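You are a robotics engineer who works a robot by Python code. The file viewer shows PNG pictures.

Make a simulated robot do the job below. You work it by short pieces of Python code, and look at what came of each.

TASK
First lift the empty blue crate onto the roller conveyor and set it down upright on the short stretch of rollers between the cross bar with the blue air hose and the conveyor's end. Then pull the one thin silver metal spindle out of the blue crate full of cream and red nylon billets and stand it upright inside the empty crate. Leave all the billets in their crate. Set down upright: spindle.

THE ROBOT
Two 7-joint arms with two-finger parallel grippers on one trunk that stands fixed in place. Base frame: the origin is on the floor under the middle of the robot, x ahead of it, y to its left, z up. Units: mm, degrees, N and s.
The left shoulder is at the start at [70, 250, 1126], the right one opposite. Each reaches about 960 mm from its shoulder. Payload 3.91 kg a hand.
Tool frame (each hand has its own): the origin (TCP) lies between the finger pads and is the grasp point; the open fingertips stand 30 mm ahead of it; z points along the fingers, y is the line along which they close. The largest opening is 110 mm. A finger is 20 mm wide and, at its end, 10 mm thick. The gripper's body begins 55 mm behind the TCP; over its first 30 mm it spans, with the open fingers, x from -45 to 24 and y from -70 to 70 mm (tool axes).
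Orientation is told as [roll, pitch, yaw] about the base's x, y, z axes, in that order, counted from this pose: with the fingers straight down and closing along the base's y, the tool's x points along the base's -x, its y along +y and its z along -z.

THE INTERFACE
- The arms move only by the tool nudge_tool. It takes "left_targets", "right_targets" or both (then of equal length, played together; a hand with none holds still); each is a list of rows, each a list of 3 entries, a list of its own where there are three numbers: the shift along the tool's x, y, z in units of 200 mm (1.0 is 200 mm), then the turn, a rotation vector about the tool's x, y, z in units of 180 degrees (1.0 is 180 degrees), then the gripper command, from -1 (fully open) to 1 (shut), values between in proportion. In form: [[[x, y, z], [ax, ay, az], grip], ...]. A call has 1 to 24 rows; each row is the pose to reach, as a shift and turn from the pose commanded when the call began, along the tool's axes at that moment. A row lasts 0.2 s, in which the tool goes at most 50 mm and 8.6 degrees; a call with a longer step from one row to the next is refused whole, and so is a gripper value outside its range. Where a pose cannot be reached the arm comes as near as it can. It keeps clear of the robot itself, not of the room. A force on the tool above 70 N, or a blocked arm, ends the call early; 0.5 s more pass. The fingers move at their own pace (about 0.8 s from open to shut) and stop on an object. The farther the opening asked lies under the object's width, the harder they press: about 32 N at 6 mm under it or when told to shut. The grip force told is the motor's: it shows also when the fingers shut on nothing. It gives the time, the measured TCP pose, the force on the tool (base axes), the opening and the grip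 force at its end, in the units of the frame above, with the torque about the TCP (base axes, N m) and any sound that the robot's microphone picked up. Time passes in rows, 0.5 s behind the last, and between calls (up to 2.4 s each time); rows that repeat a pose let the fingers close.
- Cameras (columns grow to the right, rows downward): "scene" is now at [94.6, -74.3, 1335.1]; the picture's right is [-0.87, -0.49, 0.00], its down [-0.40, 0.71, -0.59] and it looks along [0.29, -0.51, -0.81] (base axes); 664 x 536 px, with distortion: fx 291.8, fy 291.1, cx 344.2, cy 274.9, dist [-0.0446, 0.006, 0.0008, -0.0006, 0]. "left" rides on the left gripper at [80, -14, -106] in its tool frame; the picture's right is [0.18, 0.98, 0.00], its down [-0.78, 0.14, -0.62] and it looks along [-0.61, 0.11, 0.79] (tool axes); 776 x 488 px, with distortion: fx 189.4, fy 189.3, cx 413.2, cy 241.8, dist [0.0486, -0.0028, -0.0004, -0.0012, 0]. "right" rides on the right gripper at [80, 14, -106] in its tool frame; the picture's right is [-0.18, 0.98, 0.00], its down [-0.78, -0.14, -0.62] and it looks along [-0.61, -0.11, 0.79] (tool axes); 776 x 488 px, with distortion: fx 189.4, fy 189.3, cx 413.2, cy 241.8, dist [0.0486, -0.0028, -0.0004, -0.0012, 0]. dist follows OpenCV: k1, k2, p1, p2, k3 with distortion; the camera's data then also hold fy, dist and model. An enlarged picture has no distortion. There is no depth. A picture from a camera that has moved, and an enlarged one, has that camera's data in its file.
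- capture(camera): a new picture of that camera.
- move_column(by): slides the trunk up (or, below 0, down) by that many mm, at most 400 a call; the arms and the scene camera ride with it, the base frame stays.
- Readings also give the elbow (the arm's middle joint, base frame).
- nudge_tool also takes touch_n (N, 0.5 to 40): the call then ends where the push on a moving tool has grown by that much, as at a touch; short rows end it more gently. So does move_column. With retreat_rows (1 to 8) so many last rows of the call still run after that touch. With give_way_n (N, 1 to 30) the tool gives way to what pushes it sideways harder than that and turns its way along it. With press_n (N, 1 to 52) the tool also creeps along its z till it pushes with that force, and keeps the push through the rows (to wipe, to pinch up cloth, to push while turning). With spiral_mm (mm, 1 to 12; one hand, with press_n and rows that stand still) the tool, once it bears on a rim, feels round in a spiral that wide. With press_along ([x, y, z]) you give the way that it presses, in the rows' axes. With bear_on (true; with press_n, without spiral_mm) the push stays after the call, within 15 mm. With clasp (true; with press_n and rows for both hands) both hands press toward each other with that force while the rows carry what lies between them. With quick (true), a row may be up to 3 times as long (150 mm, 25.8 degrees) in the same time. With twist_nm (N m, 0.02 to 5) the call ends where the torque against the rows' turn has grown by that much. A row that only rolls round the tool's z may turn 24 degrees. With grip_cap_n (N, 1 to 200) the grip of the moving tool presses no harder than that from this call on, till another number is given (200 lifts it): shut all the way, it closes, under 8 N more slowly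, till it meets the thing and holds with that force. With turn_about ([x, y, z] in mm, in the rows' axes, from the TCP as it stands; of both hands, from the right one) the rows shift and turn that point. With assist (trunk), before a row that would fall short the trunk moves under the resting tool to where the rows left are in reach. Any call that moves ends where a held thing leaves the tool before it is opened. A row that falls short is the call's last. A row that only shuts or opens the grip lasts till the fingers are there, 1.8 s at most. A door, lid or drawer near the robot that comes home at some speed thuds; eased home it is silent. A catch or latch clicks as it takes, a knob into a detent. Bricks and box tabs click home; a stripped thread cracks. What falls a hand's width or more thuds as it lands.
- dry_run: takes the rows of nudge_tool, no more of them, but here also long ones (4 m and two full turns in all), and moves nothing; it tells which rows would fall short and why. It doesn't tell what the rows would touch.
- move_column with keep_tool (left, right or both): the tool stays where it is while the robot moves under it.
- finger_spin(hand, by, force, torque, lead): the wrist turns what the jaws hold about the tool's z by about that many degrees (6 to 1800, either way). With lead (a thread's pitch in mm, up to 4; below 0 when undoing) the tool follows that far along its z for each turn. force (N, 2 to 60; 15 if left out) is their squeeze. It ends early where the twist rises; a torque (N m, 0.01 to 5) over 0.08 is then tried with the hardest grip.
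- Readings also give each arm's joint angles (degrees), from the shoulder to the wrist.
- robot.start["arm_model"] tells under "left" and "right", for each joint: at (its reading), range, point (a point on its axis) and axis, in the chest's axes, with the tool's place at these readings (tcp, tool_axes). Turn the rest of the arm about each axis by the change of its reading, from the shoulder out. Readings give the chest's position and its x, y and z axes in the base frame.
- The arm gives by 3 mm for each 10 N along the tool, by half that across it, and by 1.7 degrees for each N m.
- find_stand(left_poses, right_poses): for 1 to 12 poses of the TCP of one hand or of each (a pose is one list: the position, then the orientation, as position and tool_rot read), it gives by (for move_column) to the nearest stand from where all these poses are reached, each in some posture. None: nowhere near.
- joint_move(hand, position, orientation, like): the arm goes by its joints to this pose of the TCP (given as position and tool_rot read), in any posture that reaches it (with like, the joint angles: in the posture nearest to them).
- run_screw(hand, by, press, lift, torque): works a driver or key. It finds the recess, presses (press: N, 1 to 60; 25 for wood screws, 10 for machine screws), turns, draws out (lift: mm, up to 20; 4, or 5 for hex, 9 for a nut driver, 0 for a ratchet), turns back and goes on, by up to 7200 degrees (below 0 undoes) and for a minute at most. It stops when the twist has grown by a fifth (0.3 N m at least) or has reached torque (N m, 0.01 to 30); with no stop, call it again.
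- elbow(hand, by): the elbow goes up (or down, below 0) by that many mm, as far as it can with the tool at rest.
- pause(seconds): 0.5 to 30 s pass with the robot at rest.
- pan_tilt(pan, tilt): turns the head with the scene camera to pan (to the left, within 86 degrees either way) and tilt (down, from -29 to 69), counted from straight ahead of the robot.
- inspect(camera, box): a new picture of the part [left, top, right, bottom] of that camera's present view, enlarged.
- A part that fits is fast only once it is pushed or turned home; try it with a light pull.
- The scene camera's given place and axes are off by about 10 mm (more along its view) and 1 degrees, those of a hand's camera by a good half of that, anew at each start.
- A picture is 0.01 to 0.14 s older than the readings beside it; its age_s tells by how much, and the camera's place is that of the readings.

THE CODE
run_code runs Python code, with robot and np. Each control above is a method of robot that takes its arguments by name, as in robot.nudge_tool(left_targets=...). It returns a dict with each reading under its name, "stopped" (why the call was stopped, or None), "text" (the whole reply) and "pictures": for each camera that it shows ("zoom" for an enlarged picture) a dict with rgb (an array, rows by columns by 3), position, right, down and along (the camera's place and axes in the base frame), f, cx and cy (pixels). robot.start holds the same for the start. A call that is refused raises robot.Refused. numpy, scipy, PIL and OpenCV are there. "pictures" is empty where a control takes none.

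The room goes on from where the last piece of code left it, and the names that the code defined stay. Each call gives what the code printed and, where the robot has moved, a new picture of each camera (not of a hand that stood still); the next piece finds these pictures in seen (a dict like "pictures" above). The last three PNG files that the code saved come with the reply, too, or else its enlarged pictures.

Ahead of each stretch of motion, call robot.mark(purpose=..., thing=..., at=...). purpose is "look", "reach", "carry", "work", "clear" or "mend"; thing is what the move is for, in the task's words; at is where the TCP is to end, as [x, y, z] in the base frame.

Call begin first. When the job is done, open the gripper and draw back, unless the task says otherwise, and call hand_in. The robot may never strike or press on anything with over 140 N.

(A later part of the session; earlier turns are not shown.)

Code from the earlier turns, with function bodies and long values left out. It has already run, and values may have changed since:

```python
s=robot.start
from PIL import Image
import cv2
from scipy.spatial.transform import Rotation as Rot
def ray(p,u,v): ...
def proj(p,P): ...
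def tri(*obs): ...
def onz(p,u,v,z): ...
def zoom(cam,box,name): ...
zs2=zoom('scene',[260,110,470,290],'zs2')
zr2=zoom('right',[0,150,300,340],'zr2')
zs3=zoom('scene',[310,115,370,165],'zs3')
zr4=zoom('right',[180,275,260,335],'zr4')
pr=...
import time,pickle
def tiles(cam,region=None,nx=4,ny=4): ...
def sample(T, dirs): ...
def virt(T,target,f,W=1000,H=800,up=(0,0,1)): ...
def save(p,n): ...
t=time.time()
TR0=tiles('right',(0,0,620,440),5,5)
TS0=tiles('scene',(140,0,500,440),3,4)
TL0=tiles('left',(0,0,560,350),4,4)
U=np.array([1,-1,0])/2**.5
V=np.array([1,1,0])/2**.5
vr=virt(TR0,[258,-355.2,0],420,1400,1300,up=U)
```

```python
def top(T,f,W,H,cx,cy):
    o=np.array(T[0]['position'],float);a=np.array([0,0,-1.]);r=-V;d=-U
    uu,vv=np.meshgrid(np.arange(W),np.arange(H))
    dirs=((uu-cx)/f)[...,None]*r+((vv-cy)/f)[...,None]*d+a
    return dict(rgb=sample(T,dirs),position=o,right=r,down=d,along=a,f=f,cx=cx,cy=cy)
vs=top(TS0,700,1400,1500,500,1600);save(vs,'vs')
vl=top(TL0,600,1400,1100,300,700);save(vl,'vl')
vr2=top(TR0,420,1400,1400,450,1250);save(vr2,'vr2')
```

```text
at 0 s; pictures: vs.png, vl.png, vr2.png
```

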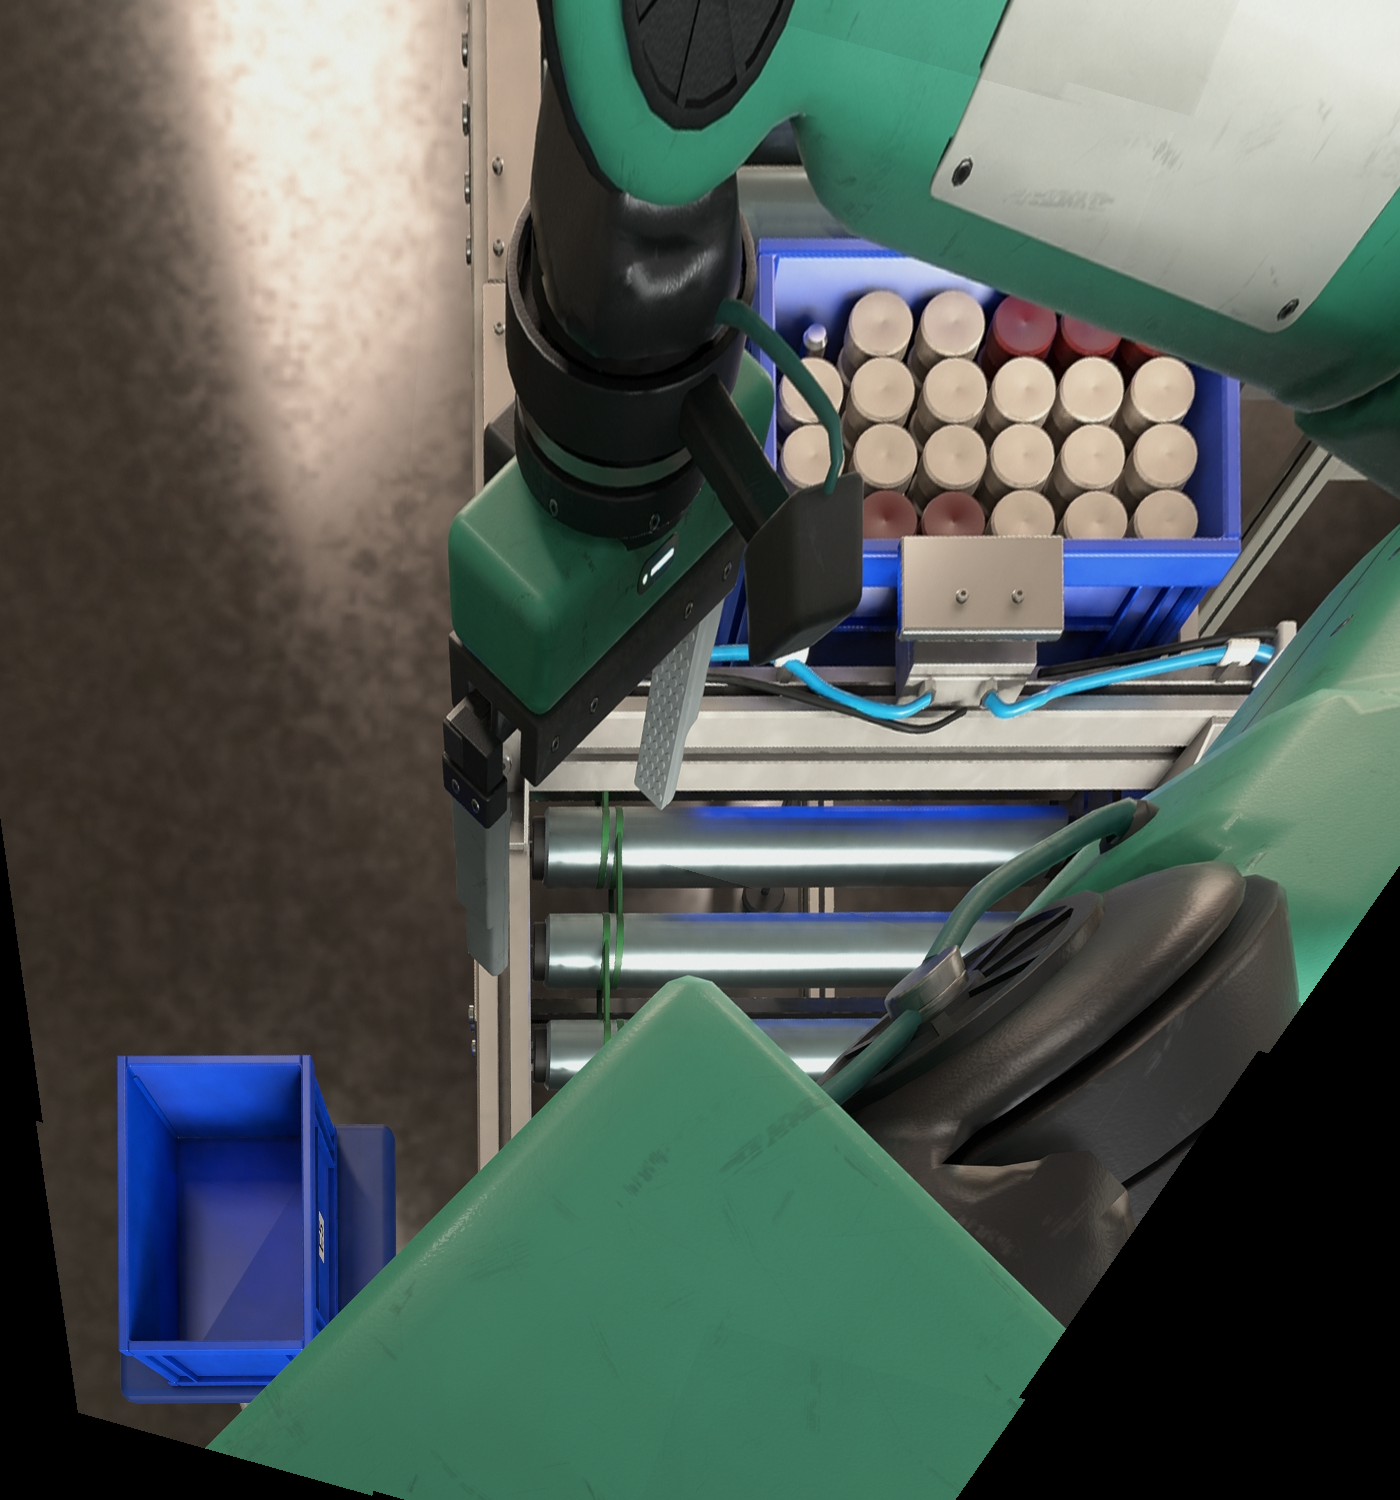

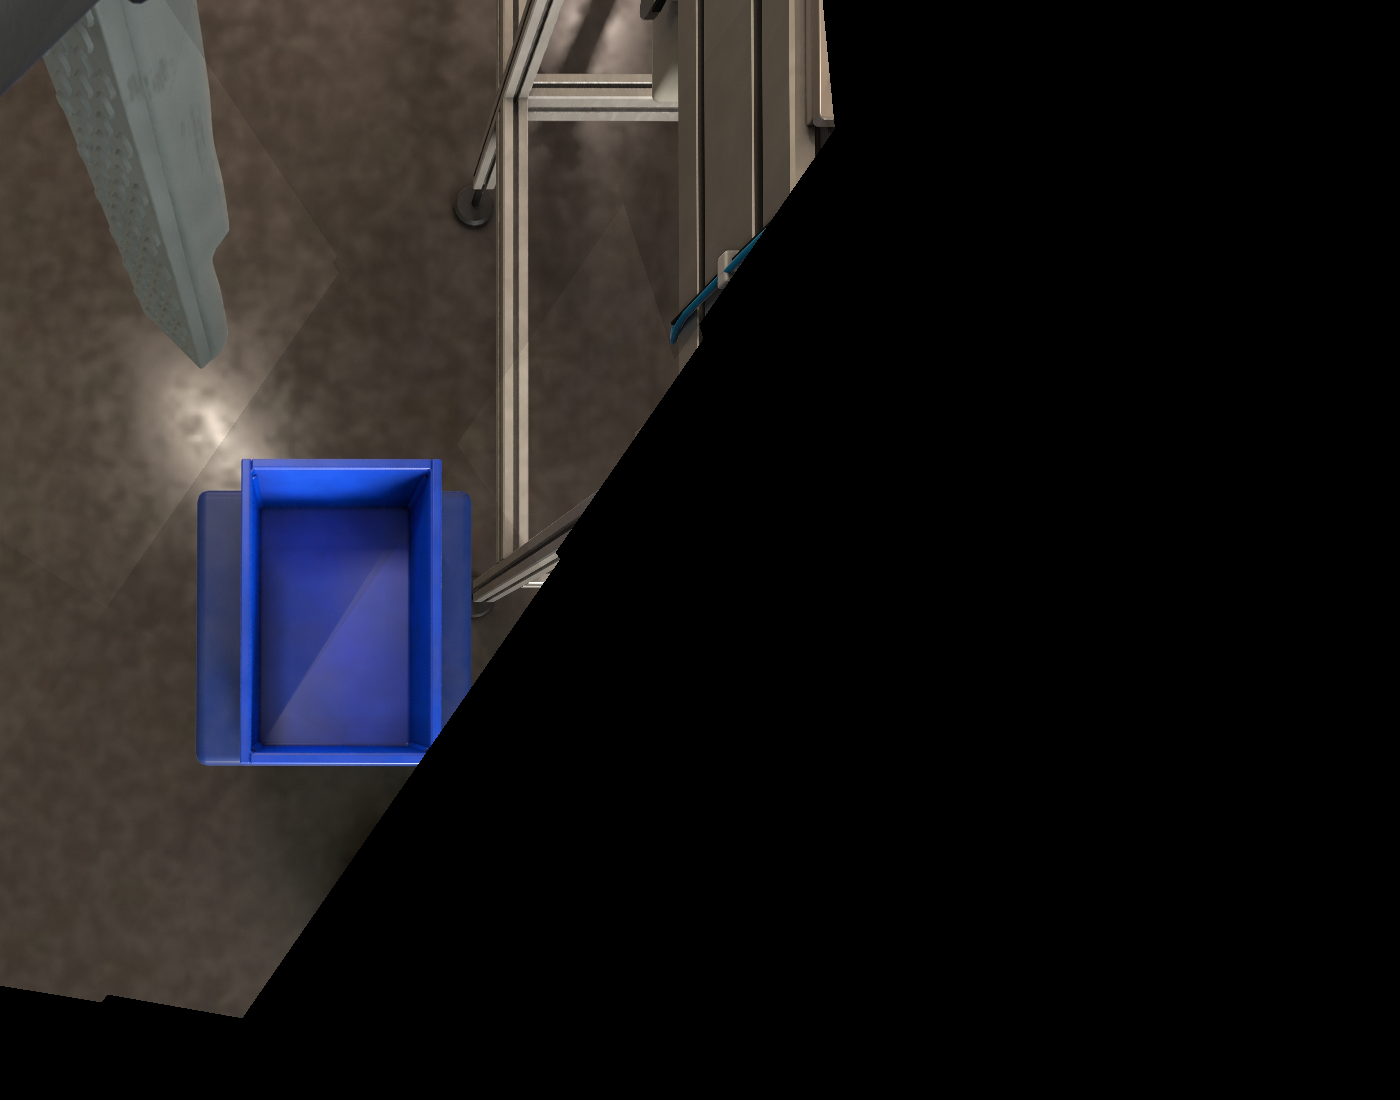

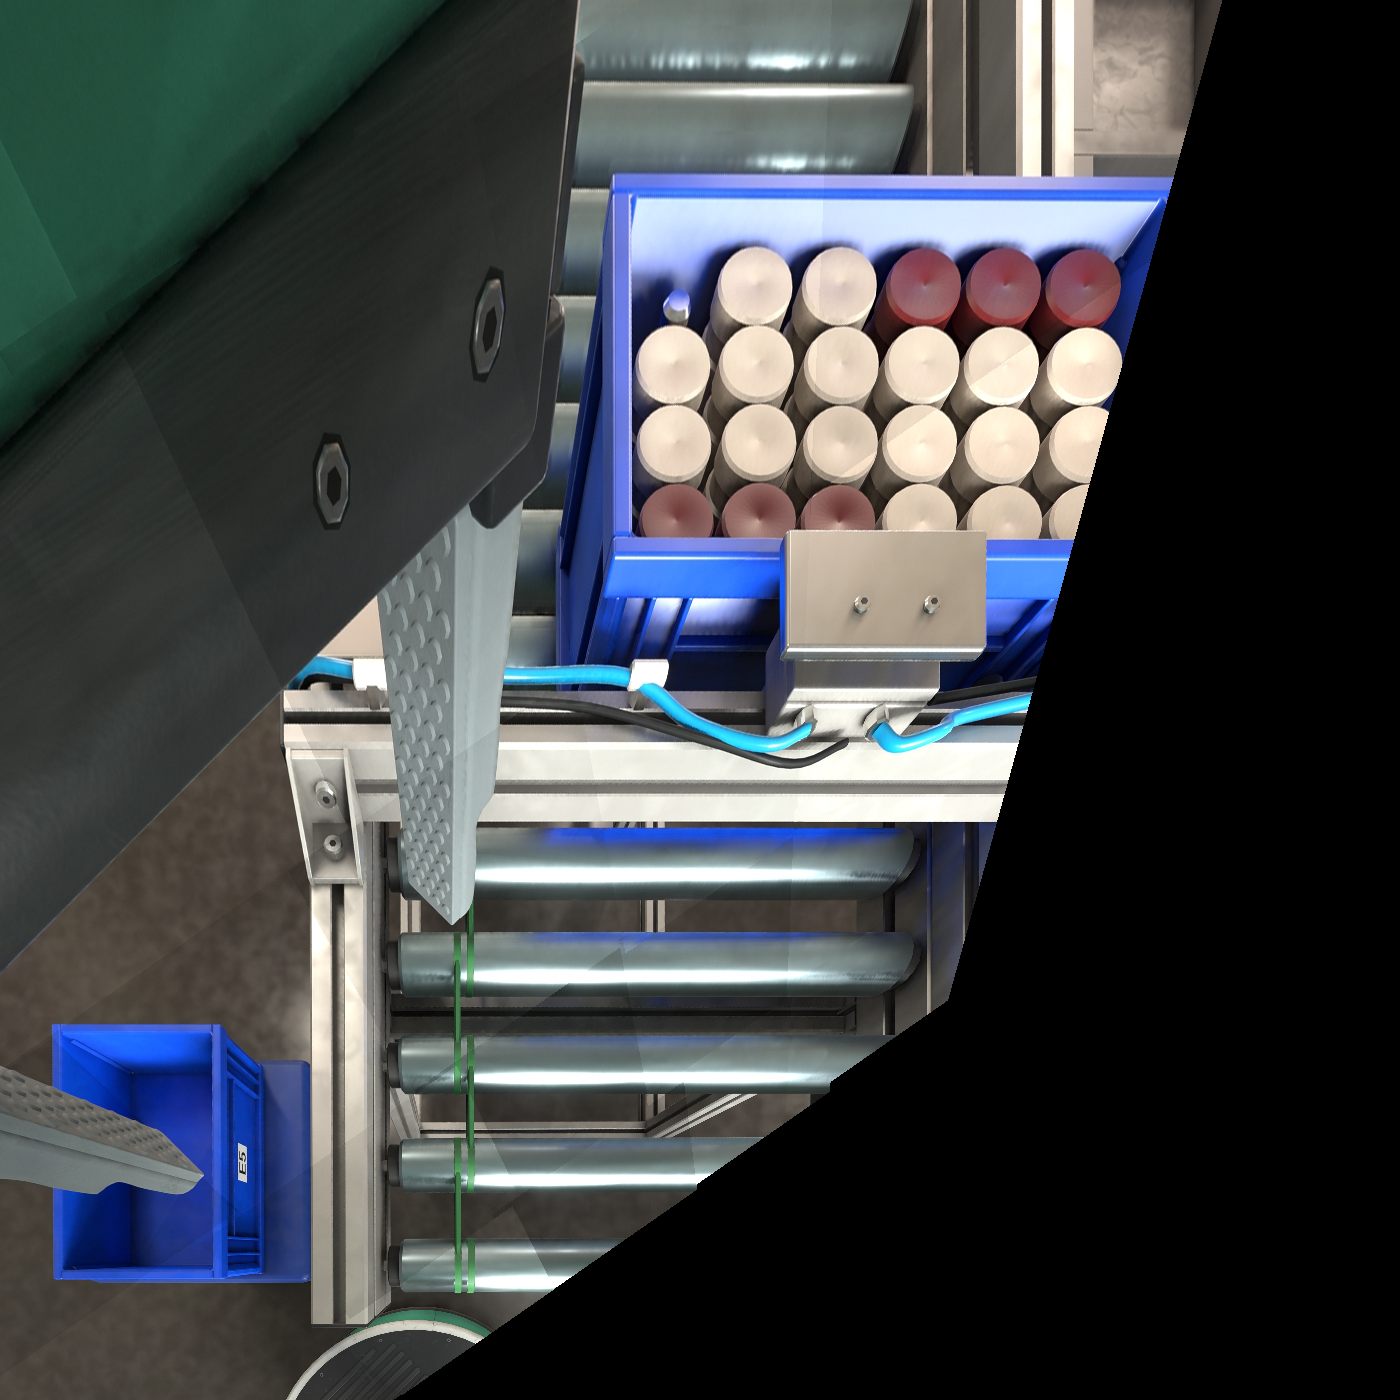

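```python
R0=np.array([[-1,0,0],[0,1,0],[0,0,-1.]])
def RT(rpy): return Rot.from_euler('xyz',rpy,degrees=True).as_matrix()@R0
def rpy(R): return Rot.from_matrix(R@R0.T).as_euler('xyz',degrees=True)
def W(u,v,z): return U*u+V*v+np.array([0,0,z])
def uvz(P): P=np.array(P,float);return np.stack([P@U,P@V,P[...,2]],-1).round(1)
AM=s['arm_model']
def fk(q,hand='right',st=None):
    st=st or s
    m=AM[hand];pts=np.array(m['point'],float);ax=np.array(m['axis'],float);tcp=np.array(m['tcp'],float);R=np.array(m['tool_axes'],float).T
    for i in range(7):
        Q=Rot.from_rotvec(ax[i]/np.linalg.norm(ax[i])*np.radians(q[i]-m['at'][i])).as_matrix();o=pts[i].copy()
        pts[i+1:]=(pts[i+1:]-o)@Q.T+o;ax[i+1:]=ax[i+1:]@Q.T;tcp=Q@(tcp-o)+o;R=Q@R
    C=np.array(st['chest axes']).T;c=np.array(st['chest position'])
    return pts@C.T+c,ax@C.T,C@tcp+c,C@R
def ik(q,P,R,hand='right',st=None,n=30):
    q=np.array(q,float)
    for _ in range(n):
        pts,ax,t,Rc=fk(q,hand,st)
        e=np.r_[(P-t)/300,Rot.from_matrix(R@Rc.T).as_rotvec()]
        J=np.vstack([np.cross(ax,t-pts).T/300,ax.T])
        q+=np.degrees(J.T@np.linalg.solve(J@J.T+1e-4*np.eye(6),e))*0.7
        rg=np.array(AM[hand]['range']);q=np.clip(q,rg[:,0],rg[:,1])
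    return q,np.linalg.norm(e[:3])*300
q=s['right_joint angles'];print(fk(q)[2],fk(s['left_joint angles'],'left')[2])
def railclear(pts):
    best=1e9
    for a,b in((pts[1],pts[3]),(pts[3],pts[5])):
        for t in np.linspace(0,1,30):
            u,v,z=uvz(a+(b-a)*t);d=np.linalg.norm([max(0,376-u),max(0,v-37),max(0,z-775)]);best=min(best,d)
    return round(best)
for dz in(0,120):
  st=dict(s);st['chest position']=np.array(s['chest position'])+[0,0,dz];q=s['right_joint angles']
  for (u,v,z,yaw) in [(501,-23,992,0),(520,100,950,-20),(540,200,820,-40),(546,219,700,-45),(546,219,570,-45),(546,200,800,-45),(550,100,930,-45),(556,-100,930,-45),(556,-330,930,-45),(556,-330,845,-45)]:
    q,e=ik(q,W(u,v,z),RT([0,0,yaw]),st=st);pts=fk(q,st=st)[0]
    print(dz,(u,v,z),q.round(0),round(e,1),'elbow',uvz(pts[3]),railclear(pts))
print(robot.find_stand(right_poses=[list(W(546,219,570))+[0,0,-45],list(W(556,-100,930))+[0,0,-45],list(W(556,-330,845))+[0,0,-45]])['text'])
```

```text
[ 334.60906681 -367.25409906  993.05969129] [ 646.83899358  -52.38556711 1082.35192993]
0 (501, -23, 992) [  26.   84.  -11.  140.   98. -104.   53.] 0.0 elbow [ 533.5 -381.  1092.2] 317
0 (520, 100, 950) [  48.   57.  -38.  128.   82. -115.   80.] 0.2 elbow [ 586.4 -230.3  985.9] 211
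0 (540, 200, 820) [  43.   43.  -48.  111.   61. -106.   92.] 0.0 elbow [ 564.8 -157.3  915.1] 140
0 (546, 219, 700) [ 37.  39. -53. 100.  51. -94.  91.] 0.0 elbow [ 536.9 -151.1  875.1] 100
0 (546, 219, 570) [ 31.  34. -57.  85.  45. -80.  86.] 0.0 elbow [ 504.6 -140.7  838.9] 25
0 (546, 200, 800) [  41.   42.  -47.  110.   59. -105.   95.] 0.0 elbow [ 558.6 -160.7  905.9] 131
0 (550, 100, 930) [  44.   57.  -35.  124.   77. -114.   98.] 0.0 elbow [ 578.1 -238.4  971.7] 197
0 (556, -100, 930) [ 22. 115. -38. 135.  98. -64.  76.] 0.0 elbow [ 453.6 -419.5 1277.2] 345
0 (556, -330, 930) [ 39. 139. -79. 126. 110. -50.  28.] 0.0 elbow [ 294.2 -449.4 1353.4] 345
0 (556, -330, 845) [ 36. 130. -87. 124.  99. -39.  36.] 0.0 elbow [ 354.1 -452.7 1320.3] 260
120 (501, -23, 992) [  3.  84. -14. 140.  78. -88.  51.] 0.0 elbow [ 521.9 -392.5 1199.5] 407
120 (520, 100, 950) [  23.   47.  -25.  126.   58. -115.   67.] 0.1 elbow [ 515.  -240.1  993.1] 218
120 (540, 200, 820) [  24.   32.  -34.  103.   40. -104.   77.] 0.0 elbow [ 477.6 -157.7  936.1] 161
120 (546, 219, 700) [ 22.  26. -38.  86.  33. -89.  76.] 0.0 elbow [ 447.  -137.3  912.3] 126
120 (546, 219, 570) [ 22.  19. -41.  63.  30. -71.  70.] 0.0 elbow [ 418.9 -101.3  896.1] 58
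120 (546, 200, 800) [  23.   31.  -33.  100.   38. -102.   80.] 0.0 elbow [ 469.2 -157.4  929.4] 154
120 (550, 100, 930) [  19.   44.  -20.  121.   53. -115.   84.] 0.1 elbow [ 498.8 -236.9  974.4] 199
120 (556, -100, 930) [-34.  61.  26. 131.  65. -97.  70.] 0.0 elbow [ 413.7 -439.9 1081.2] 306
120 (556, -330, 930) [-61.  38.  63. 122.  67. -95.  30.] 0.0 elbow [ 226.4 -497.  1092.7] 329
120 (556, -330, 845) [-58.  37.  51. 116.  60. -86.  28.] 0.0 elbow [ 222.6 -487.5 1071.5] 260
by: 0.0
at 0 s; pictures: scene
```

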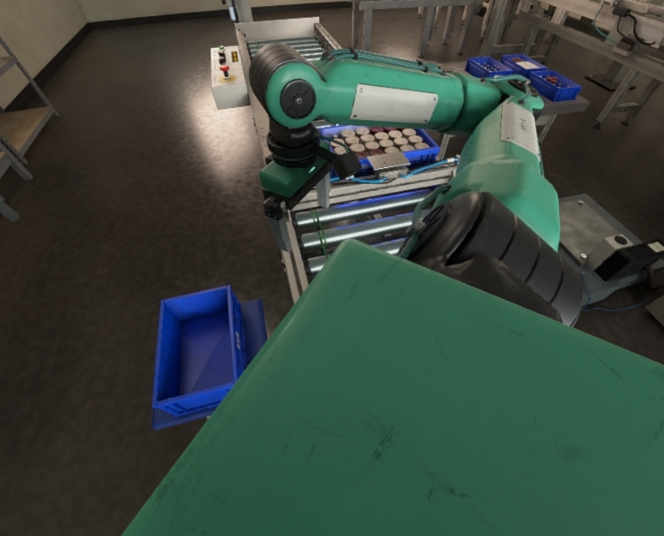

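```python
from scipy.optimize import least_squares
def ikz(q0,P,R,ez,st=None):
    rg=np.array(AM['right']['range'])
    def f(q):
        pts,ax,t,Rc=fk(q,st=st)
        return np.r_[P-t,300*Rot.from_matrix(R@Rc.T).as_rotvec(),0.1*(pts[3][2]-ez)]
    r=least_squares(f,np.clip(q0,rg[:,0]+.1,rg[:,1]-.1),bounds=(rg[:,0],rg[:,1]));return r.x,np.linalg.norm(r.fun[:6])
q0=np.array(s['right_joint angles'])
for ez in(1000,1060,1120):
    q,e=ikz(q0,W(546,219,690),RT([0,0,-45]),ez);qh=q.copy()
    print('hover',ez,q.round(0),round(e,2))
    for t in np.linspace(0,1,6):
        pts,ax,tc,R=fk(q0+(qh-q0)*t);print('    jm',uvz(tc),rpy(R).round(0),uvz(pts[5]),uvz(pts[3]))
    for (u,v,z,yaw) in [(546,219,570,-45),(546,200,800,-45),(550,100,930,-45),(550,0,930,-45),(556,-100,930,-45),(556,-200,930,-45),(556,-330,930,-45),(556,-330,845,-45)]:
        q,e=ik(q,W(u,v,z),RT([0,0,yaw]));pts=fk(q)[0]
        print('  ',(u,v,z),q.round(0),round(e,1),'elbow',uvz(pts[3]),railclear(pts))
pl=fk(s['left_joint angles'],'left')[0];print(uvz(pl))
```

```text
hover 1000 [ 65.  45. -94.  99.  69. -72. 103.] 0.0
    jm [496.3 -23.1 993.1] [-0. -0.  0.] [ 495.7  -23.4 1183.1] [ 534.  -380.2 1091.1]
    jm [520.7  30.4 941.8] [  8.   3. -13.] [ 542.1   14.  1129.8] [ 550.9 -347.1 1047.4]
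    jm [533.3  87.5 880.9] [ 10.   7. -24.] [ 567.2   64.9 1066.4] [ 568.3 -302.  1014.8]
    jm [535.1 142.2 814.8] [  8.   9. -33.] [ 570.8  122.3 1000.4] [ 584.5 -247.8  995.5]
    jm [534.7 187.3 748.9] [  4.   7. -40.] [559.6 176.4 937. ] [ 597.6 -188.2  990.6]
    jm [546. 219. 690.] [  0.   0. -45.] [546.1 218.9 880. ] [ 605.9 -126.4 1000. ]
   (546, 219, 570) [ 57.  38. -97.  85.  64. -61. 100.] 0.0 elbow [ 581.6 -100.4  944.3] 78
   (546, 200, 800) [ 74.  51. -90. 110.  76. -81. 104.] 0.0 elbow [ 617.8 -158.5 1050.6] 239
   (550, 100, 930) [ 84.  68. -84. 124.  88. -92. 101.] 0.0 elbow [ 600.6 -266.9 1109.7] 335
   (550, 0, 930) [ 83.  85. -84. 132.  89. -90.  92.] 0.0 elbow [ 543.6 -370.5 1121.4] 345
   (556, -100, 930) [ 82. 103. -84. 135.  90. -87.  77.] 0.0 elbow [ 454.  -455.8 1137.9] 345
   (556, -200, 930) [ 82. 120. -86. 134.  91. -85.  59.] 0.0 elbow [ 350.5 -506.5 1153.2] 345
   (556, -330, 930) [ 82. 135. -89. 126.  92. -83.  35.] 0.0 elbow [ 244.1 -525.3 1163.1] 345
   (556, -330, 845) [  84.  133. -104.  124.   83.  -72.   37.] 0.0 elbow [ 262.5 -525.  1149.3] 260
hover 1060 [  79.   43. -113.   99.   76.  -62.  107.] 0.0
    jm [496.3 -23.1 993.1] [-0. -0.  0.] [ 495.7  -23.4 1183.1] [ 534.  -380.2 1091.1]
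    jm [510.4  39.6 938. ] [ 10.   4. -13.] [ 539.5   19.8 1124.7] [ 554.1 -342.2 1047.2]
    jm [511.4 105.6 876. ] [ 13.  10. -23.] [ 557.5   78.8 1058.3] [ 576.2 -289.2 1020. ]
    jm [505.1 163.4 809.6] [ 10.  13. -31.] [553.5 140.6 991.9] [ 596.7 -226.8 1012.9]
    jm [509.  202.3 743.6] [  5.  10. -39.] [542.5 190.2 930.3] [ 612.2 -160.7 1026.6]
    jm [546. 219. 690.] [  0.  -0. -45.] [546.1 218.9 880. ] [ 619.5  -96.4 1060. ]
   (546, 219, 570) [  68.   36. -115.   85.   72.  -52.  104.] 0.0 elbow [598.3 -63.9 993.5] 104
   (546, 200, 800) [  90.   49. -111.  110.   82.  -70.  107.] 0.0 elbow [ 625.9 -138.8 1117. ] 259
   (550, 100, 930) [ 104.   67. -107.  124.   92.  -84.  101.] 0.0 elbow [ 600.1 -264.9 1161. ] 350
   (550, 0, 930) [ 106.   85. -108.  132.   90.  -88.   92.] 0.0 elbow [ 543.7 -370.2 1134.8] 345
   (556, -100, 930) [ 108.  104. -106.  135.   88.  -94.   77.] 0.0 elbow [ 453.2 -455.3 1097.3] 322
   (556, -200, 930) [ 108.  121. -102.  134.   86.  -99.   59.] 0.0 elbow [ 349.7 -502.8 1065. ] 291
   (556, -330, 930) [ 106.  136.  -95.  126.   84. -102.   35.] 0.0 elbow [ 245.8 -519.1 1047.4] 295
   (556, -330, 845) [ 108.  138. -110.  124.   75.  -91.   33.] 0.0 elbow [ 235.8 -516.4 1033.2] 259
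hover 1120 [  91.   37. -131.   99.   84.  -50.  109.] 0.0
    jm [496.3 -23.1 993.1] [-0. -0.  0.] [ 495.7  -23.4 1183.1] [ 534.  -380.2 1091.1]
    jm [496.5  52.  933.5] [ 13.   6. -11.] [ 535.5   27.8 1117.9] [ 558.2 -334.3 1043.3]
    jm [480.5 128.9 870.6] [ 17.  14. -20.] [ 542.6   97.6 1047.5] [ 584.7 -269.4 1020.2]
    jm [462.3 188.8 802.9] [ 13.  17. -29.] [527.4 163.9 979.6] [ 607.5 -194.8 1026.1]
    jm [473.1 218.4 734.9] [  5.  13. -37.] [517.9 206.4 919.1] [ 620.8 -120.1 1060.7]
    jm [546. 219. 690.] [  0.  -0. -45.] [546.1 218.9 880. ] [ 619.4  -53.6 1120. ]
   (546, 219, 570) [  78.   30. -132.   85.   81.  -41.  108.] 0.0 elbow [ 601.2  -17.9 1039.5] 129
   (546, 200, 800) [ 104.   43. -131.  110.   90.  -58.  107.] 0.0 elbow [ 620.8 -104.5 1187.5] 269
   (550, 100, 930) [ 124.   63. -132.  124.   97.  -73.  100.] 0.0 elbow [ 592.7 -252.6 1225.7] 351
   (550, 0, 930) [ 132.   83. -136.  132.   91.  -84.   92.] 0.0 elbow [ 543.6 -368.8 1155.7] 345
   (556, -100, 930) [ 137.  108. -130.  135.   85. -104.   76.] 0.0 elbow [ 451.3 -445.2 1035.5] 260
   (556, -200, 930) [ 134.  126. -116.  134.   80. -115.   57.] 0.0 elbow [ 355.  -470.9  966.8] 193
   (556, -330, 930) [ 123.  138.  -99.  126.   77. -115.   32.] 0.0 elbow [ 260.3 -493.1  967.6] 224
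   (556, -330, 845) [ 124.  143. -112.  124.   68. -105.   29.] 0.0 elbow [ 231.2 -486.3  949.4] 206
[[ -74.4  173.1 1125.9]
 [-127.8  226.6 1126. ]
 [ -43.4  311.5 1120.5]
 [ 166.4  498.2 1117.7]
 [ 276.3  485.3 1163.9]
 [ 493.9  420.1 1272.4]
 [ 494.   420.1 1217.4]]
at 0 s; pictures: none, as the robot has not moved
```

```python
def show(r):
    print('stopped',r['stopped'],'t',r['clock']);print('pos',r['right_position'],'uvz',uvz(r['right_position']),'rot',r['right_tool_rot'])
    print('F',r['right_contact_force'],'T',r['right_ft_torque'],'w',r['right_gripper_width'],r['right_gripper_force'])
    print('q',r['right_joint angles'],'elbow',uvz(r['right_elbow']),'chest',r['chest position'])
    for l in r['text'].split('\n'):
        if not l.startswith(('left_','right_','chest','clock','trunk','head')): print(l)
qh,e=ikz(q0,W(546,219,690),RT([0,0,-45]),1060)
robot.mark(purpose='reach',thing='empty blue crate',at=W(546,219,570).tolist())
r1=robot.joint_move(hand='right',position=W(546,219,690).tolist(),orientation=[0,0,-45],like=qh.tolist());show(r1)
```

```text
stopped None t 4.1
pos [540.4, -231.3, 690.4] uvz [545.7 218.6 690.4] rot [-0.2, 0.1, -44.8]
F [-0.2, 0.1, 0.0] T [-0.01, -0.02, -0.03] w 110.2 0.0
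q [76.8, 43.5, -109.4, 99.9, 74.2, -64.2, 106.5] elbow [ 619.1 -101.3 1048.9] chest [4.6, -1.7, 1124.6]
at 4 s; pictures: scene, right
```

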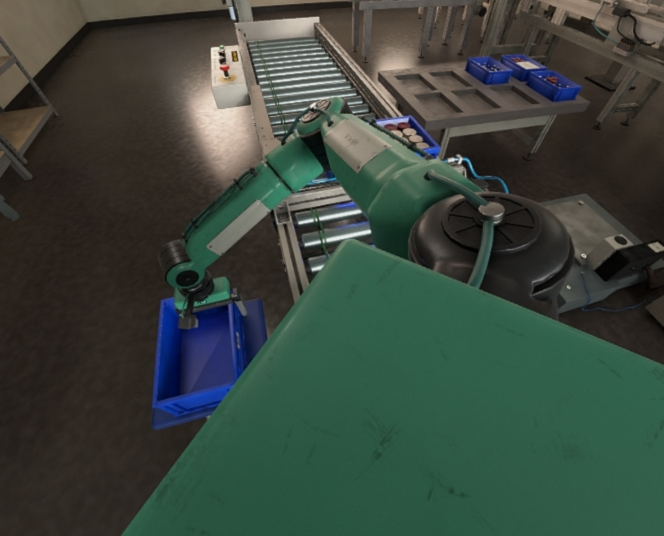

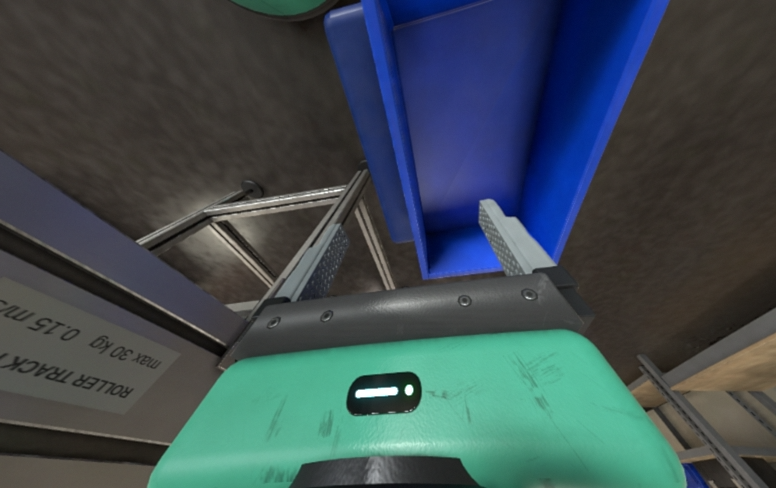

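```python
P1=seen
TR1=tiles('right',(230,0,680,300),3,3)
vr1=top(TR1+[P1['right']],600,1100,1150,700,850);save(vr1,'vr1')
zs4=zoom('scene',[140,230,330,430],'zs4')
zl2=zoom('left',[240,0,470,200],'zl2')
print(uvz(vr1['position']))
```

```text
zs4 (536, 664, 3) {'position': array([  96. ,  -73.5, 1334.2]), 'right': array([-0.873 , -0.4878,  0.0032]), 'down': array([-0.3963,  0.7053, -0.5878]), 'along': array([ 0.2845, -0.5144, -0.809 ]), 'f': 758.6, 'cx': 624.1, 'cy': 119.8, 'age_s': 0.08}
zl2 (487, 776, 3) {'position': array([ 571. ,  -70.1, 1184.9]), 'right': array([-0.1784,  0.984 ,  0.0034]), 'down': array([0.7769, 0.1388, 0.6142]), 'along': array([ 0.6039,  0.1123, -0.7891]), 'f': 495.3, 'cx': 531.6, 'cy': 592.4, 'age_s': 0.099}
[465.9 234.3 796.9]
at 4 s; pictures: vr1.png, zs4.png, zl2.png
```

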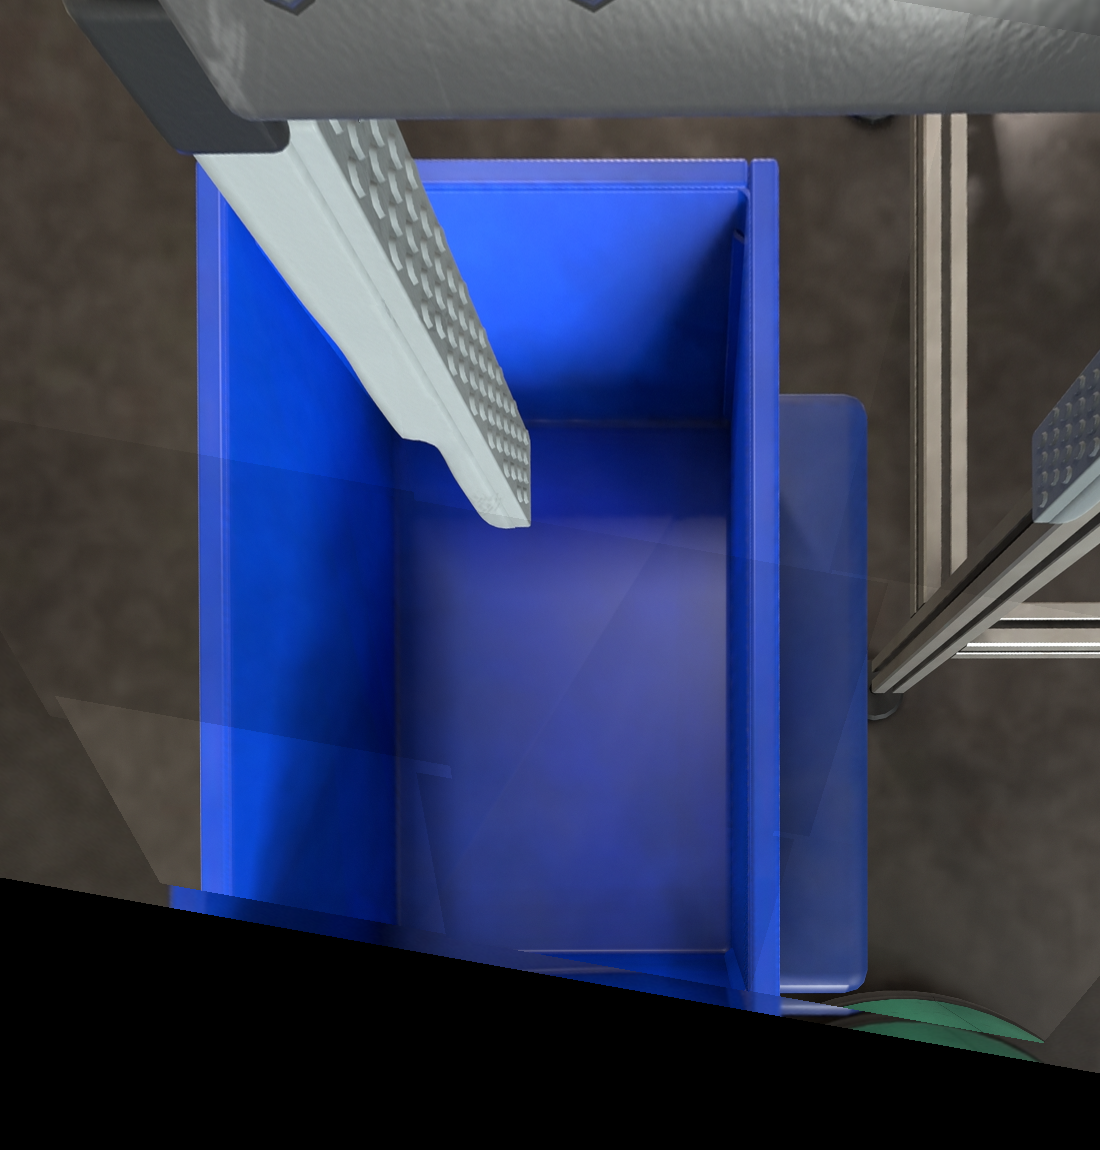

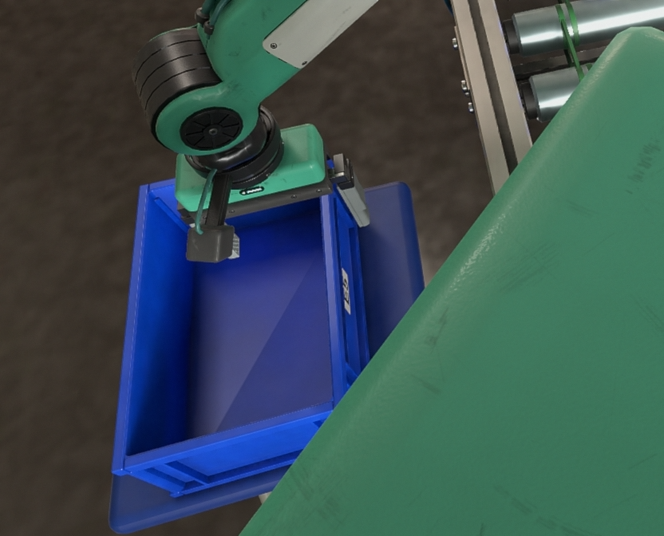

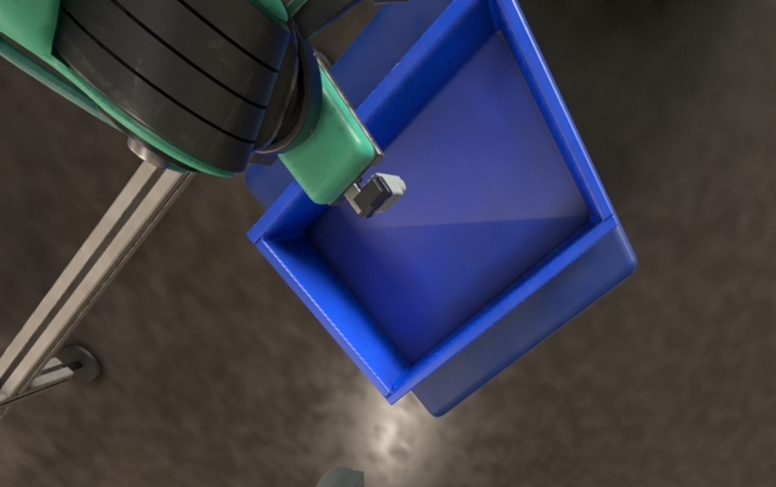

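```python
from scipy.spatial.transform import Slerp
from scipy.interpolate import PchipInterpolator
cmd=dict(P=W(546,219,690),R=RT([0,0,-45]),w=110.)
def g(w): return float(np.clip(1-2*w/110,-1,1))
def rows(poses):
    out=[]
    for P,R,w in poses:
        out.append([(cmd['R'].T@(P-cmd['P'])/200).tolist(),(Rot.from_matrix(cmd['R'].T@R).as_rotvec()/np.pi).tolist(),g(w)])
    return out
def ease(t): return 0.5*t+0.5*(3*t*t-2*t**3)
def line(P,R=None,w=None,n=5,frm=None,e=ease):
    P0_,R0_,w0=frm or (cmd['P'],cmd['R'],cmd['w'])
    R=R0_ if R is None else R; w=w0 if w is None else w
    sl=Slerp([0,1],Rot.from_matrix([R0_,R]))
    return [(P0_+(P-P0_)*e(i/n),sl(min(1,e(i/n))).as_matrix(),w) for i in range(1,n+1)]
def go(poses,**kw):
    r=robot.nudge_tool(right_targets=rows(poses),**kw)
    if r['stopped'] is None: cmd.update(P=poses[-1][0],R=poses[-1][1],w=poses[-1][2])
    else: cmd.update(P=np.array(r['right_position']),R=RT(r['right_tool_rot']),w=poses[-1][2])
    show(r);return r
robot.mark(purpose='reach',thing='empty blue crate',at=W(551.5,215.3,566).tolist())
r2=go(line(W(551.5,215.3,566),w=44,n=5))
if r2['stopped'] is None and np.linalg.norm(r2['right_contact_force'])<4:
    r3=go([(cmd['P'],cmd['R'],0)])
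```

```text
stopped stopped in row 5 (right hand): the force on the tool passed its limit at 76 N (the readings are from after the stop); the commanded pose is now the measured one t 5.7
pos [546.8, -236.2, 606.9] uvz [553.7 219.6 606.9] rot [-2.5, 0.2, -44.8]
F [0.0, 1.1, 1.0] T [0.0, 0.0, 0.02] w 44.5 0.1
q [69.2, 38.6, -110.2, 89.0, 72.0, -59.9, 103.4] elbow [ 603.7  -79.1 1005.3] chest [6.9, -1.9, 1124.3]
right joints allow a turn about the tool's z of: [70.0, -280.0]
stops so far: 1, the hardest at 76 N
stopped in row 5 (right hand): the force on the tool passed its limit at 76 N (the readings are from after the stop); the commanded pose is now the measured one
at 6 s; hardest force stop 76 N; pictures: scene, right, left
```

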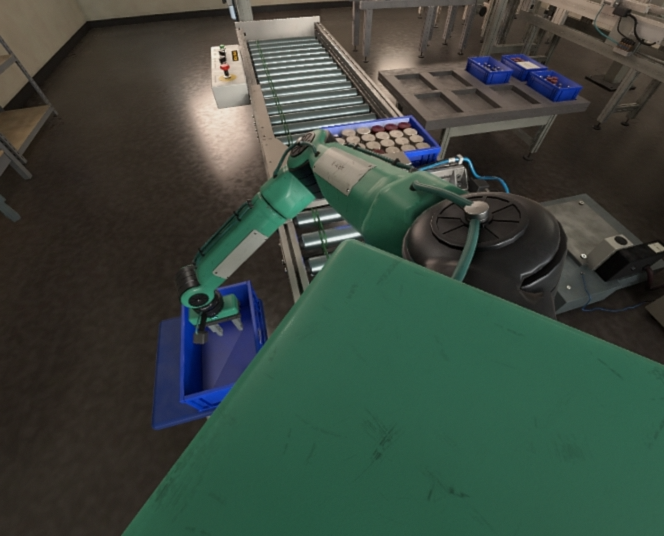

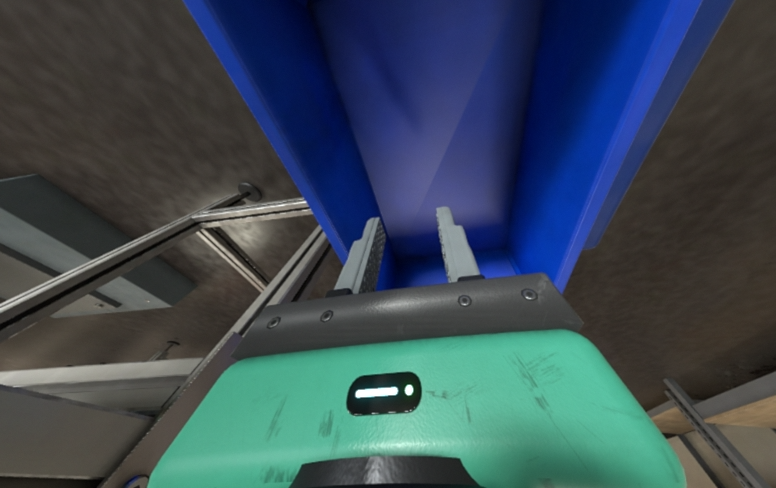

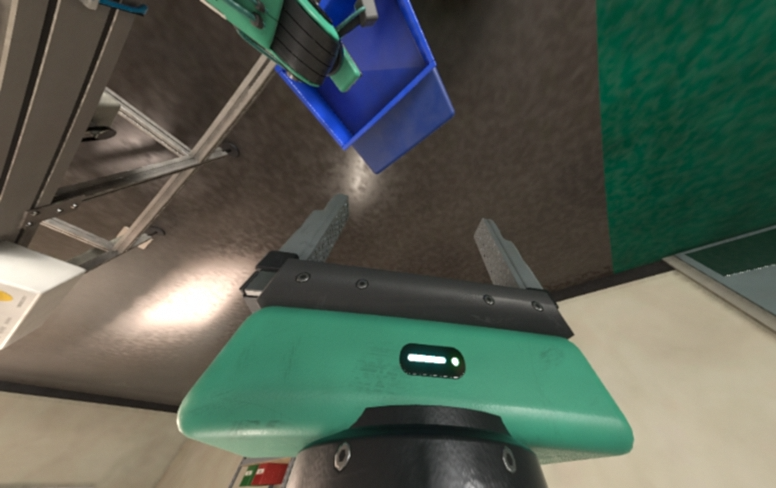

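```python
print(r2['text'])
TR2=tiles('right',(150,0,776,340),4,3)
vr2_=top(TR2,400,1100,1150,550,900);save(vr2_,'vr2_')
zs5=zoom('scene',[130,130,380,440],'zs5')
zl3=zoom('left',[180,0,470,200],'zl3')
print(uvz(vr2_['position']))
pts=fk(r2['right_joint angles'],st=r2)[0];print(uvz(pts),railclear(pts))
```

```text
clock: 5.7
left_position: [654.9, -56.1, 1077.9]
left_tool_rot: [0.3, 0.4, -0.1]
left_contact_force: [-0.4, 0.2, -0.1]
left_ft_torque: [-0.03, -0.01, -0.01]
left_gripper_width: 110.0
left_gripper_force: 0.1
left_joint angles: [87.5, 0.0, -60.5, 65.8, 74.4, -115.5, 61.6]
left_elbow: [466.3, 230.6, 1115.6]
right_position: [546.8, -236.2, 606.9]
right_tool_rot: [-2.5, 0.2, -44.8]
right_contact_force: [0.0, 1.1, 1.0]
right_ft_torque: [0.0, 0.0, 0.02]
right_gripper_width: 44.5
right_gripper_force: 0.1
right_joint angles: [69.2, 38.6, -110.2, 89.0, 72.0, -59.9, 103.4]
right_elbow: [370.9, -482.8, 1005.3]
right joints allow a turn about the tool's z of: [70.0, -280.0]
trunk travel left (down, up): [-563.0, 377.0]
chest position: [6.9, -1.9, 1124.3]
chest axes: [[1.0, 0.0003, -0.0064], [-0.0002, 1.0, 0.0016], [0.0064, -0.0016, 1.0]]
head pan, tilt: [-60.8, 53.8]
stops so far: 1, the hardest at 76 N
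stopped in row 5 (right hand): the force on the tool passed its limit at 76 N (the readings are from after the stop); the commanded pose is now the measured one
zs5 (536, 664, 3) {'position': array([  99. ,  -73.9, 1334.3]), 'right': array([-0.8728, -0.4881,  0.0048]), 'down': array([-0.3977,  0.7053, -0.5868]), 'along': array([ 0.2831, -0.514 , -0.8097]), 'f': 486.7, 'cx': 486.4, 'cy': 250.8, 'age_s': 0.108}
zl3 (487, 776, 3) {'position': array([ 574.9,  -70.5, 1184.1]), 'right': array([-0.1767,  0.9843,  0.0051]), 'down': array([0.7786, 0.1366, 0.6126]), 'along': array([ 0.6022,  0.1122, -0.7904]), 'f': 492.7, 'cx': 599.0, 'cy': 589.3, 'age_s': 0.094}
[473.1 237.7 713.4]
[[ 174.9  -71.4 1124.5]
 [ 228.4 -124.9 1124.5]
 [ 343.3 -115.9 1090.9]
 [ 606.8  -78.5 1002.1]
 [ 602.1   19.6  933.1]
 [ 551.1  225.7  798.1]
 [ 551.   223.4  743.1]] 124
at 6 s; pictures: vr2_.png, zs5.png, zl3.png
```

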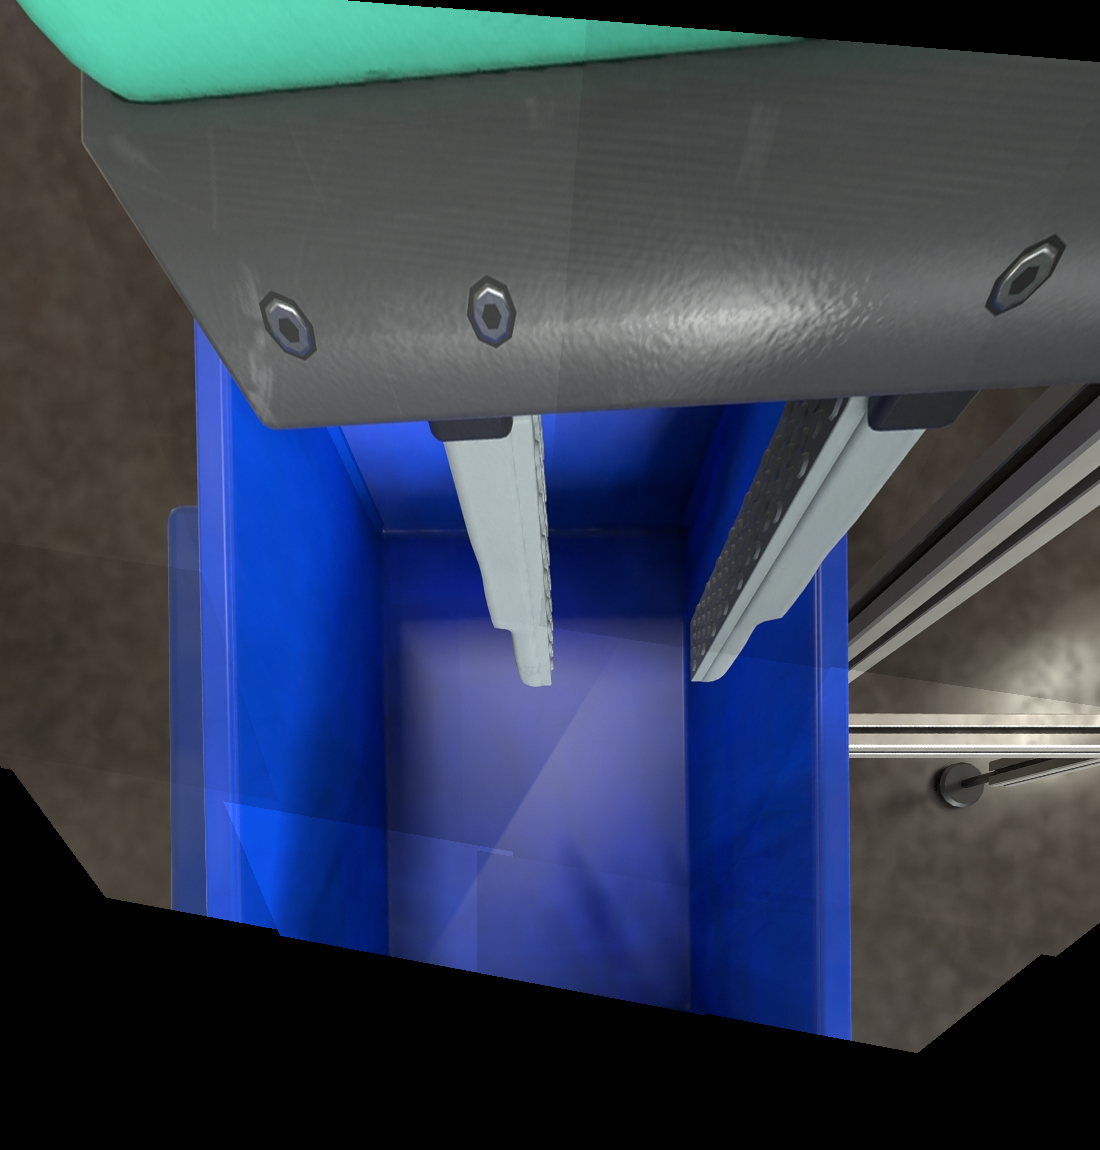

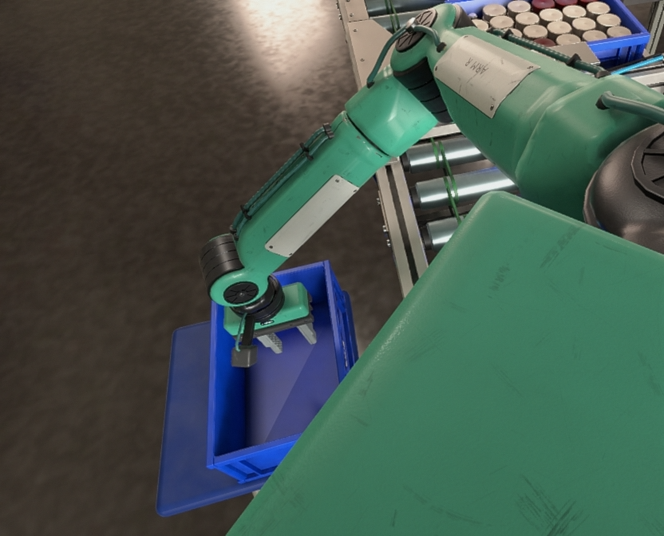

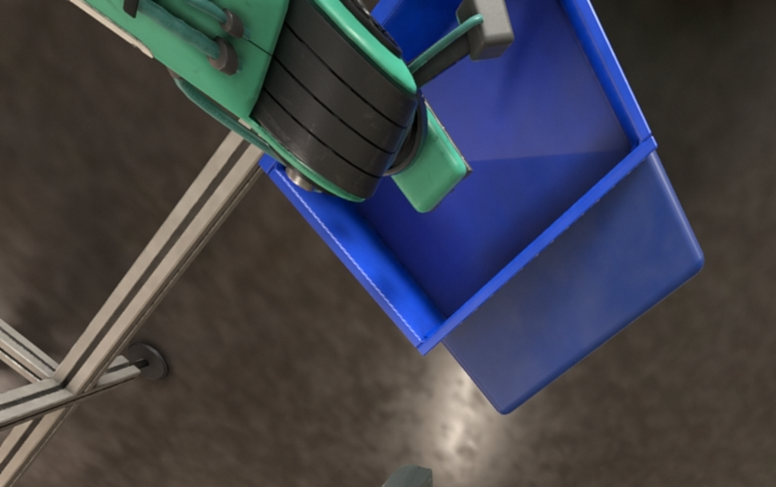

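```python
P2=seen
def und(p,f=200,Wd=2000,Hd=1400):
    K=np.array([[p['f'],0,p['cx']],[0,p.get('fy',p['f']),p['cy']],[0,0,1.]]);K2=np.array([[f,0,Wd/2],[0,f,Hd/2],[0,0,1.]])
    m1,m2=cv2.initUndistortRectifyMap(K,np.array(p['dist']),None,K2,(Wd,Hd),cv2.CV_32FC1)
    uu,vv=np.meshgrid(np.arange(Wd),np.arange(Hd));m1[np.hypot(uu-Wd/2,vv-Hd/2)>3*f]=-10
    return dict(rgb=cv2.remap(p['rgb'],m1,m2,cv2.INTER_CUBIC),position=p['position'],right=p['right'],down=p['down'],along=p['along'],f=f,cx=Wd/2,cy=Hd/2)
a1=virt([und(P1['right'],300)],P1['right']['position']+U*100,300,1200,900);save(a1,'a1')
TR2b=tiles('right',(0,120,330,488),2,3)
a2=virt(TR2b+TR2,TR2[0]['position']+U*100,300,1200,900);save(a2,'a2')
a0=virt(TR0,TR0[0]['position']+U*100,300,1200,900);save(a0,'a0')
```

```text
at 6 s; pictures: a1.png, a2.png, a0.png
```

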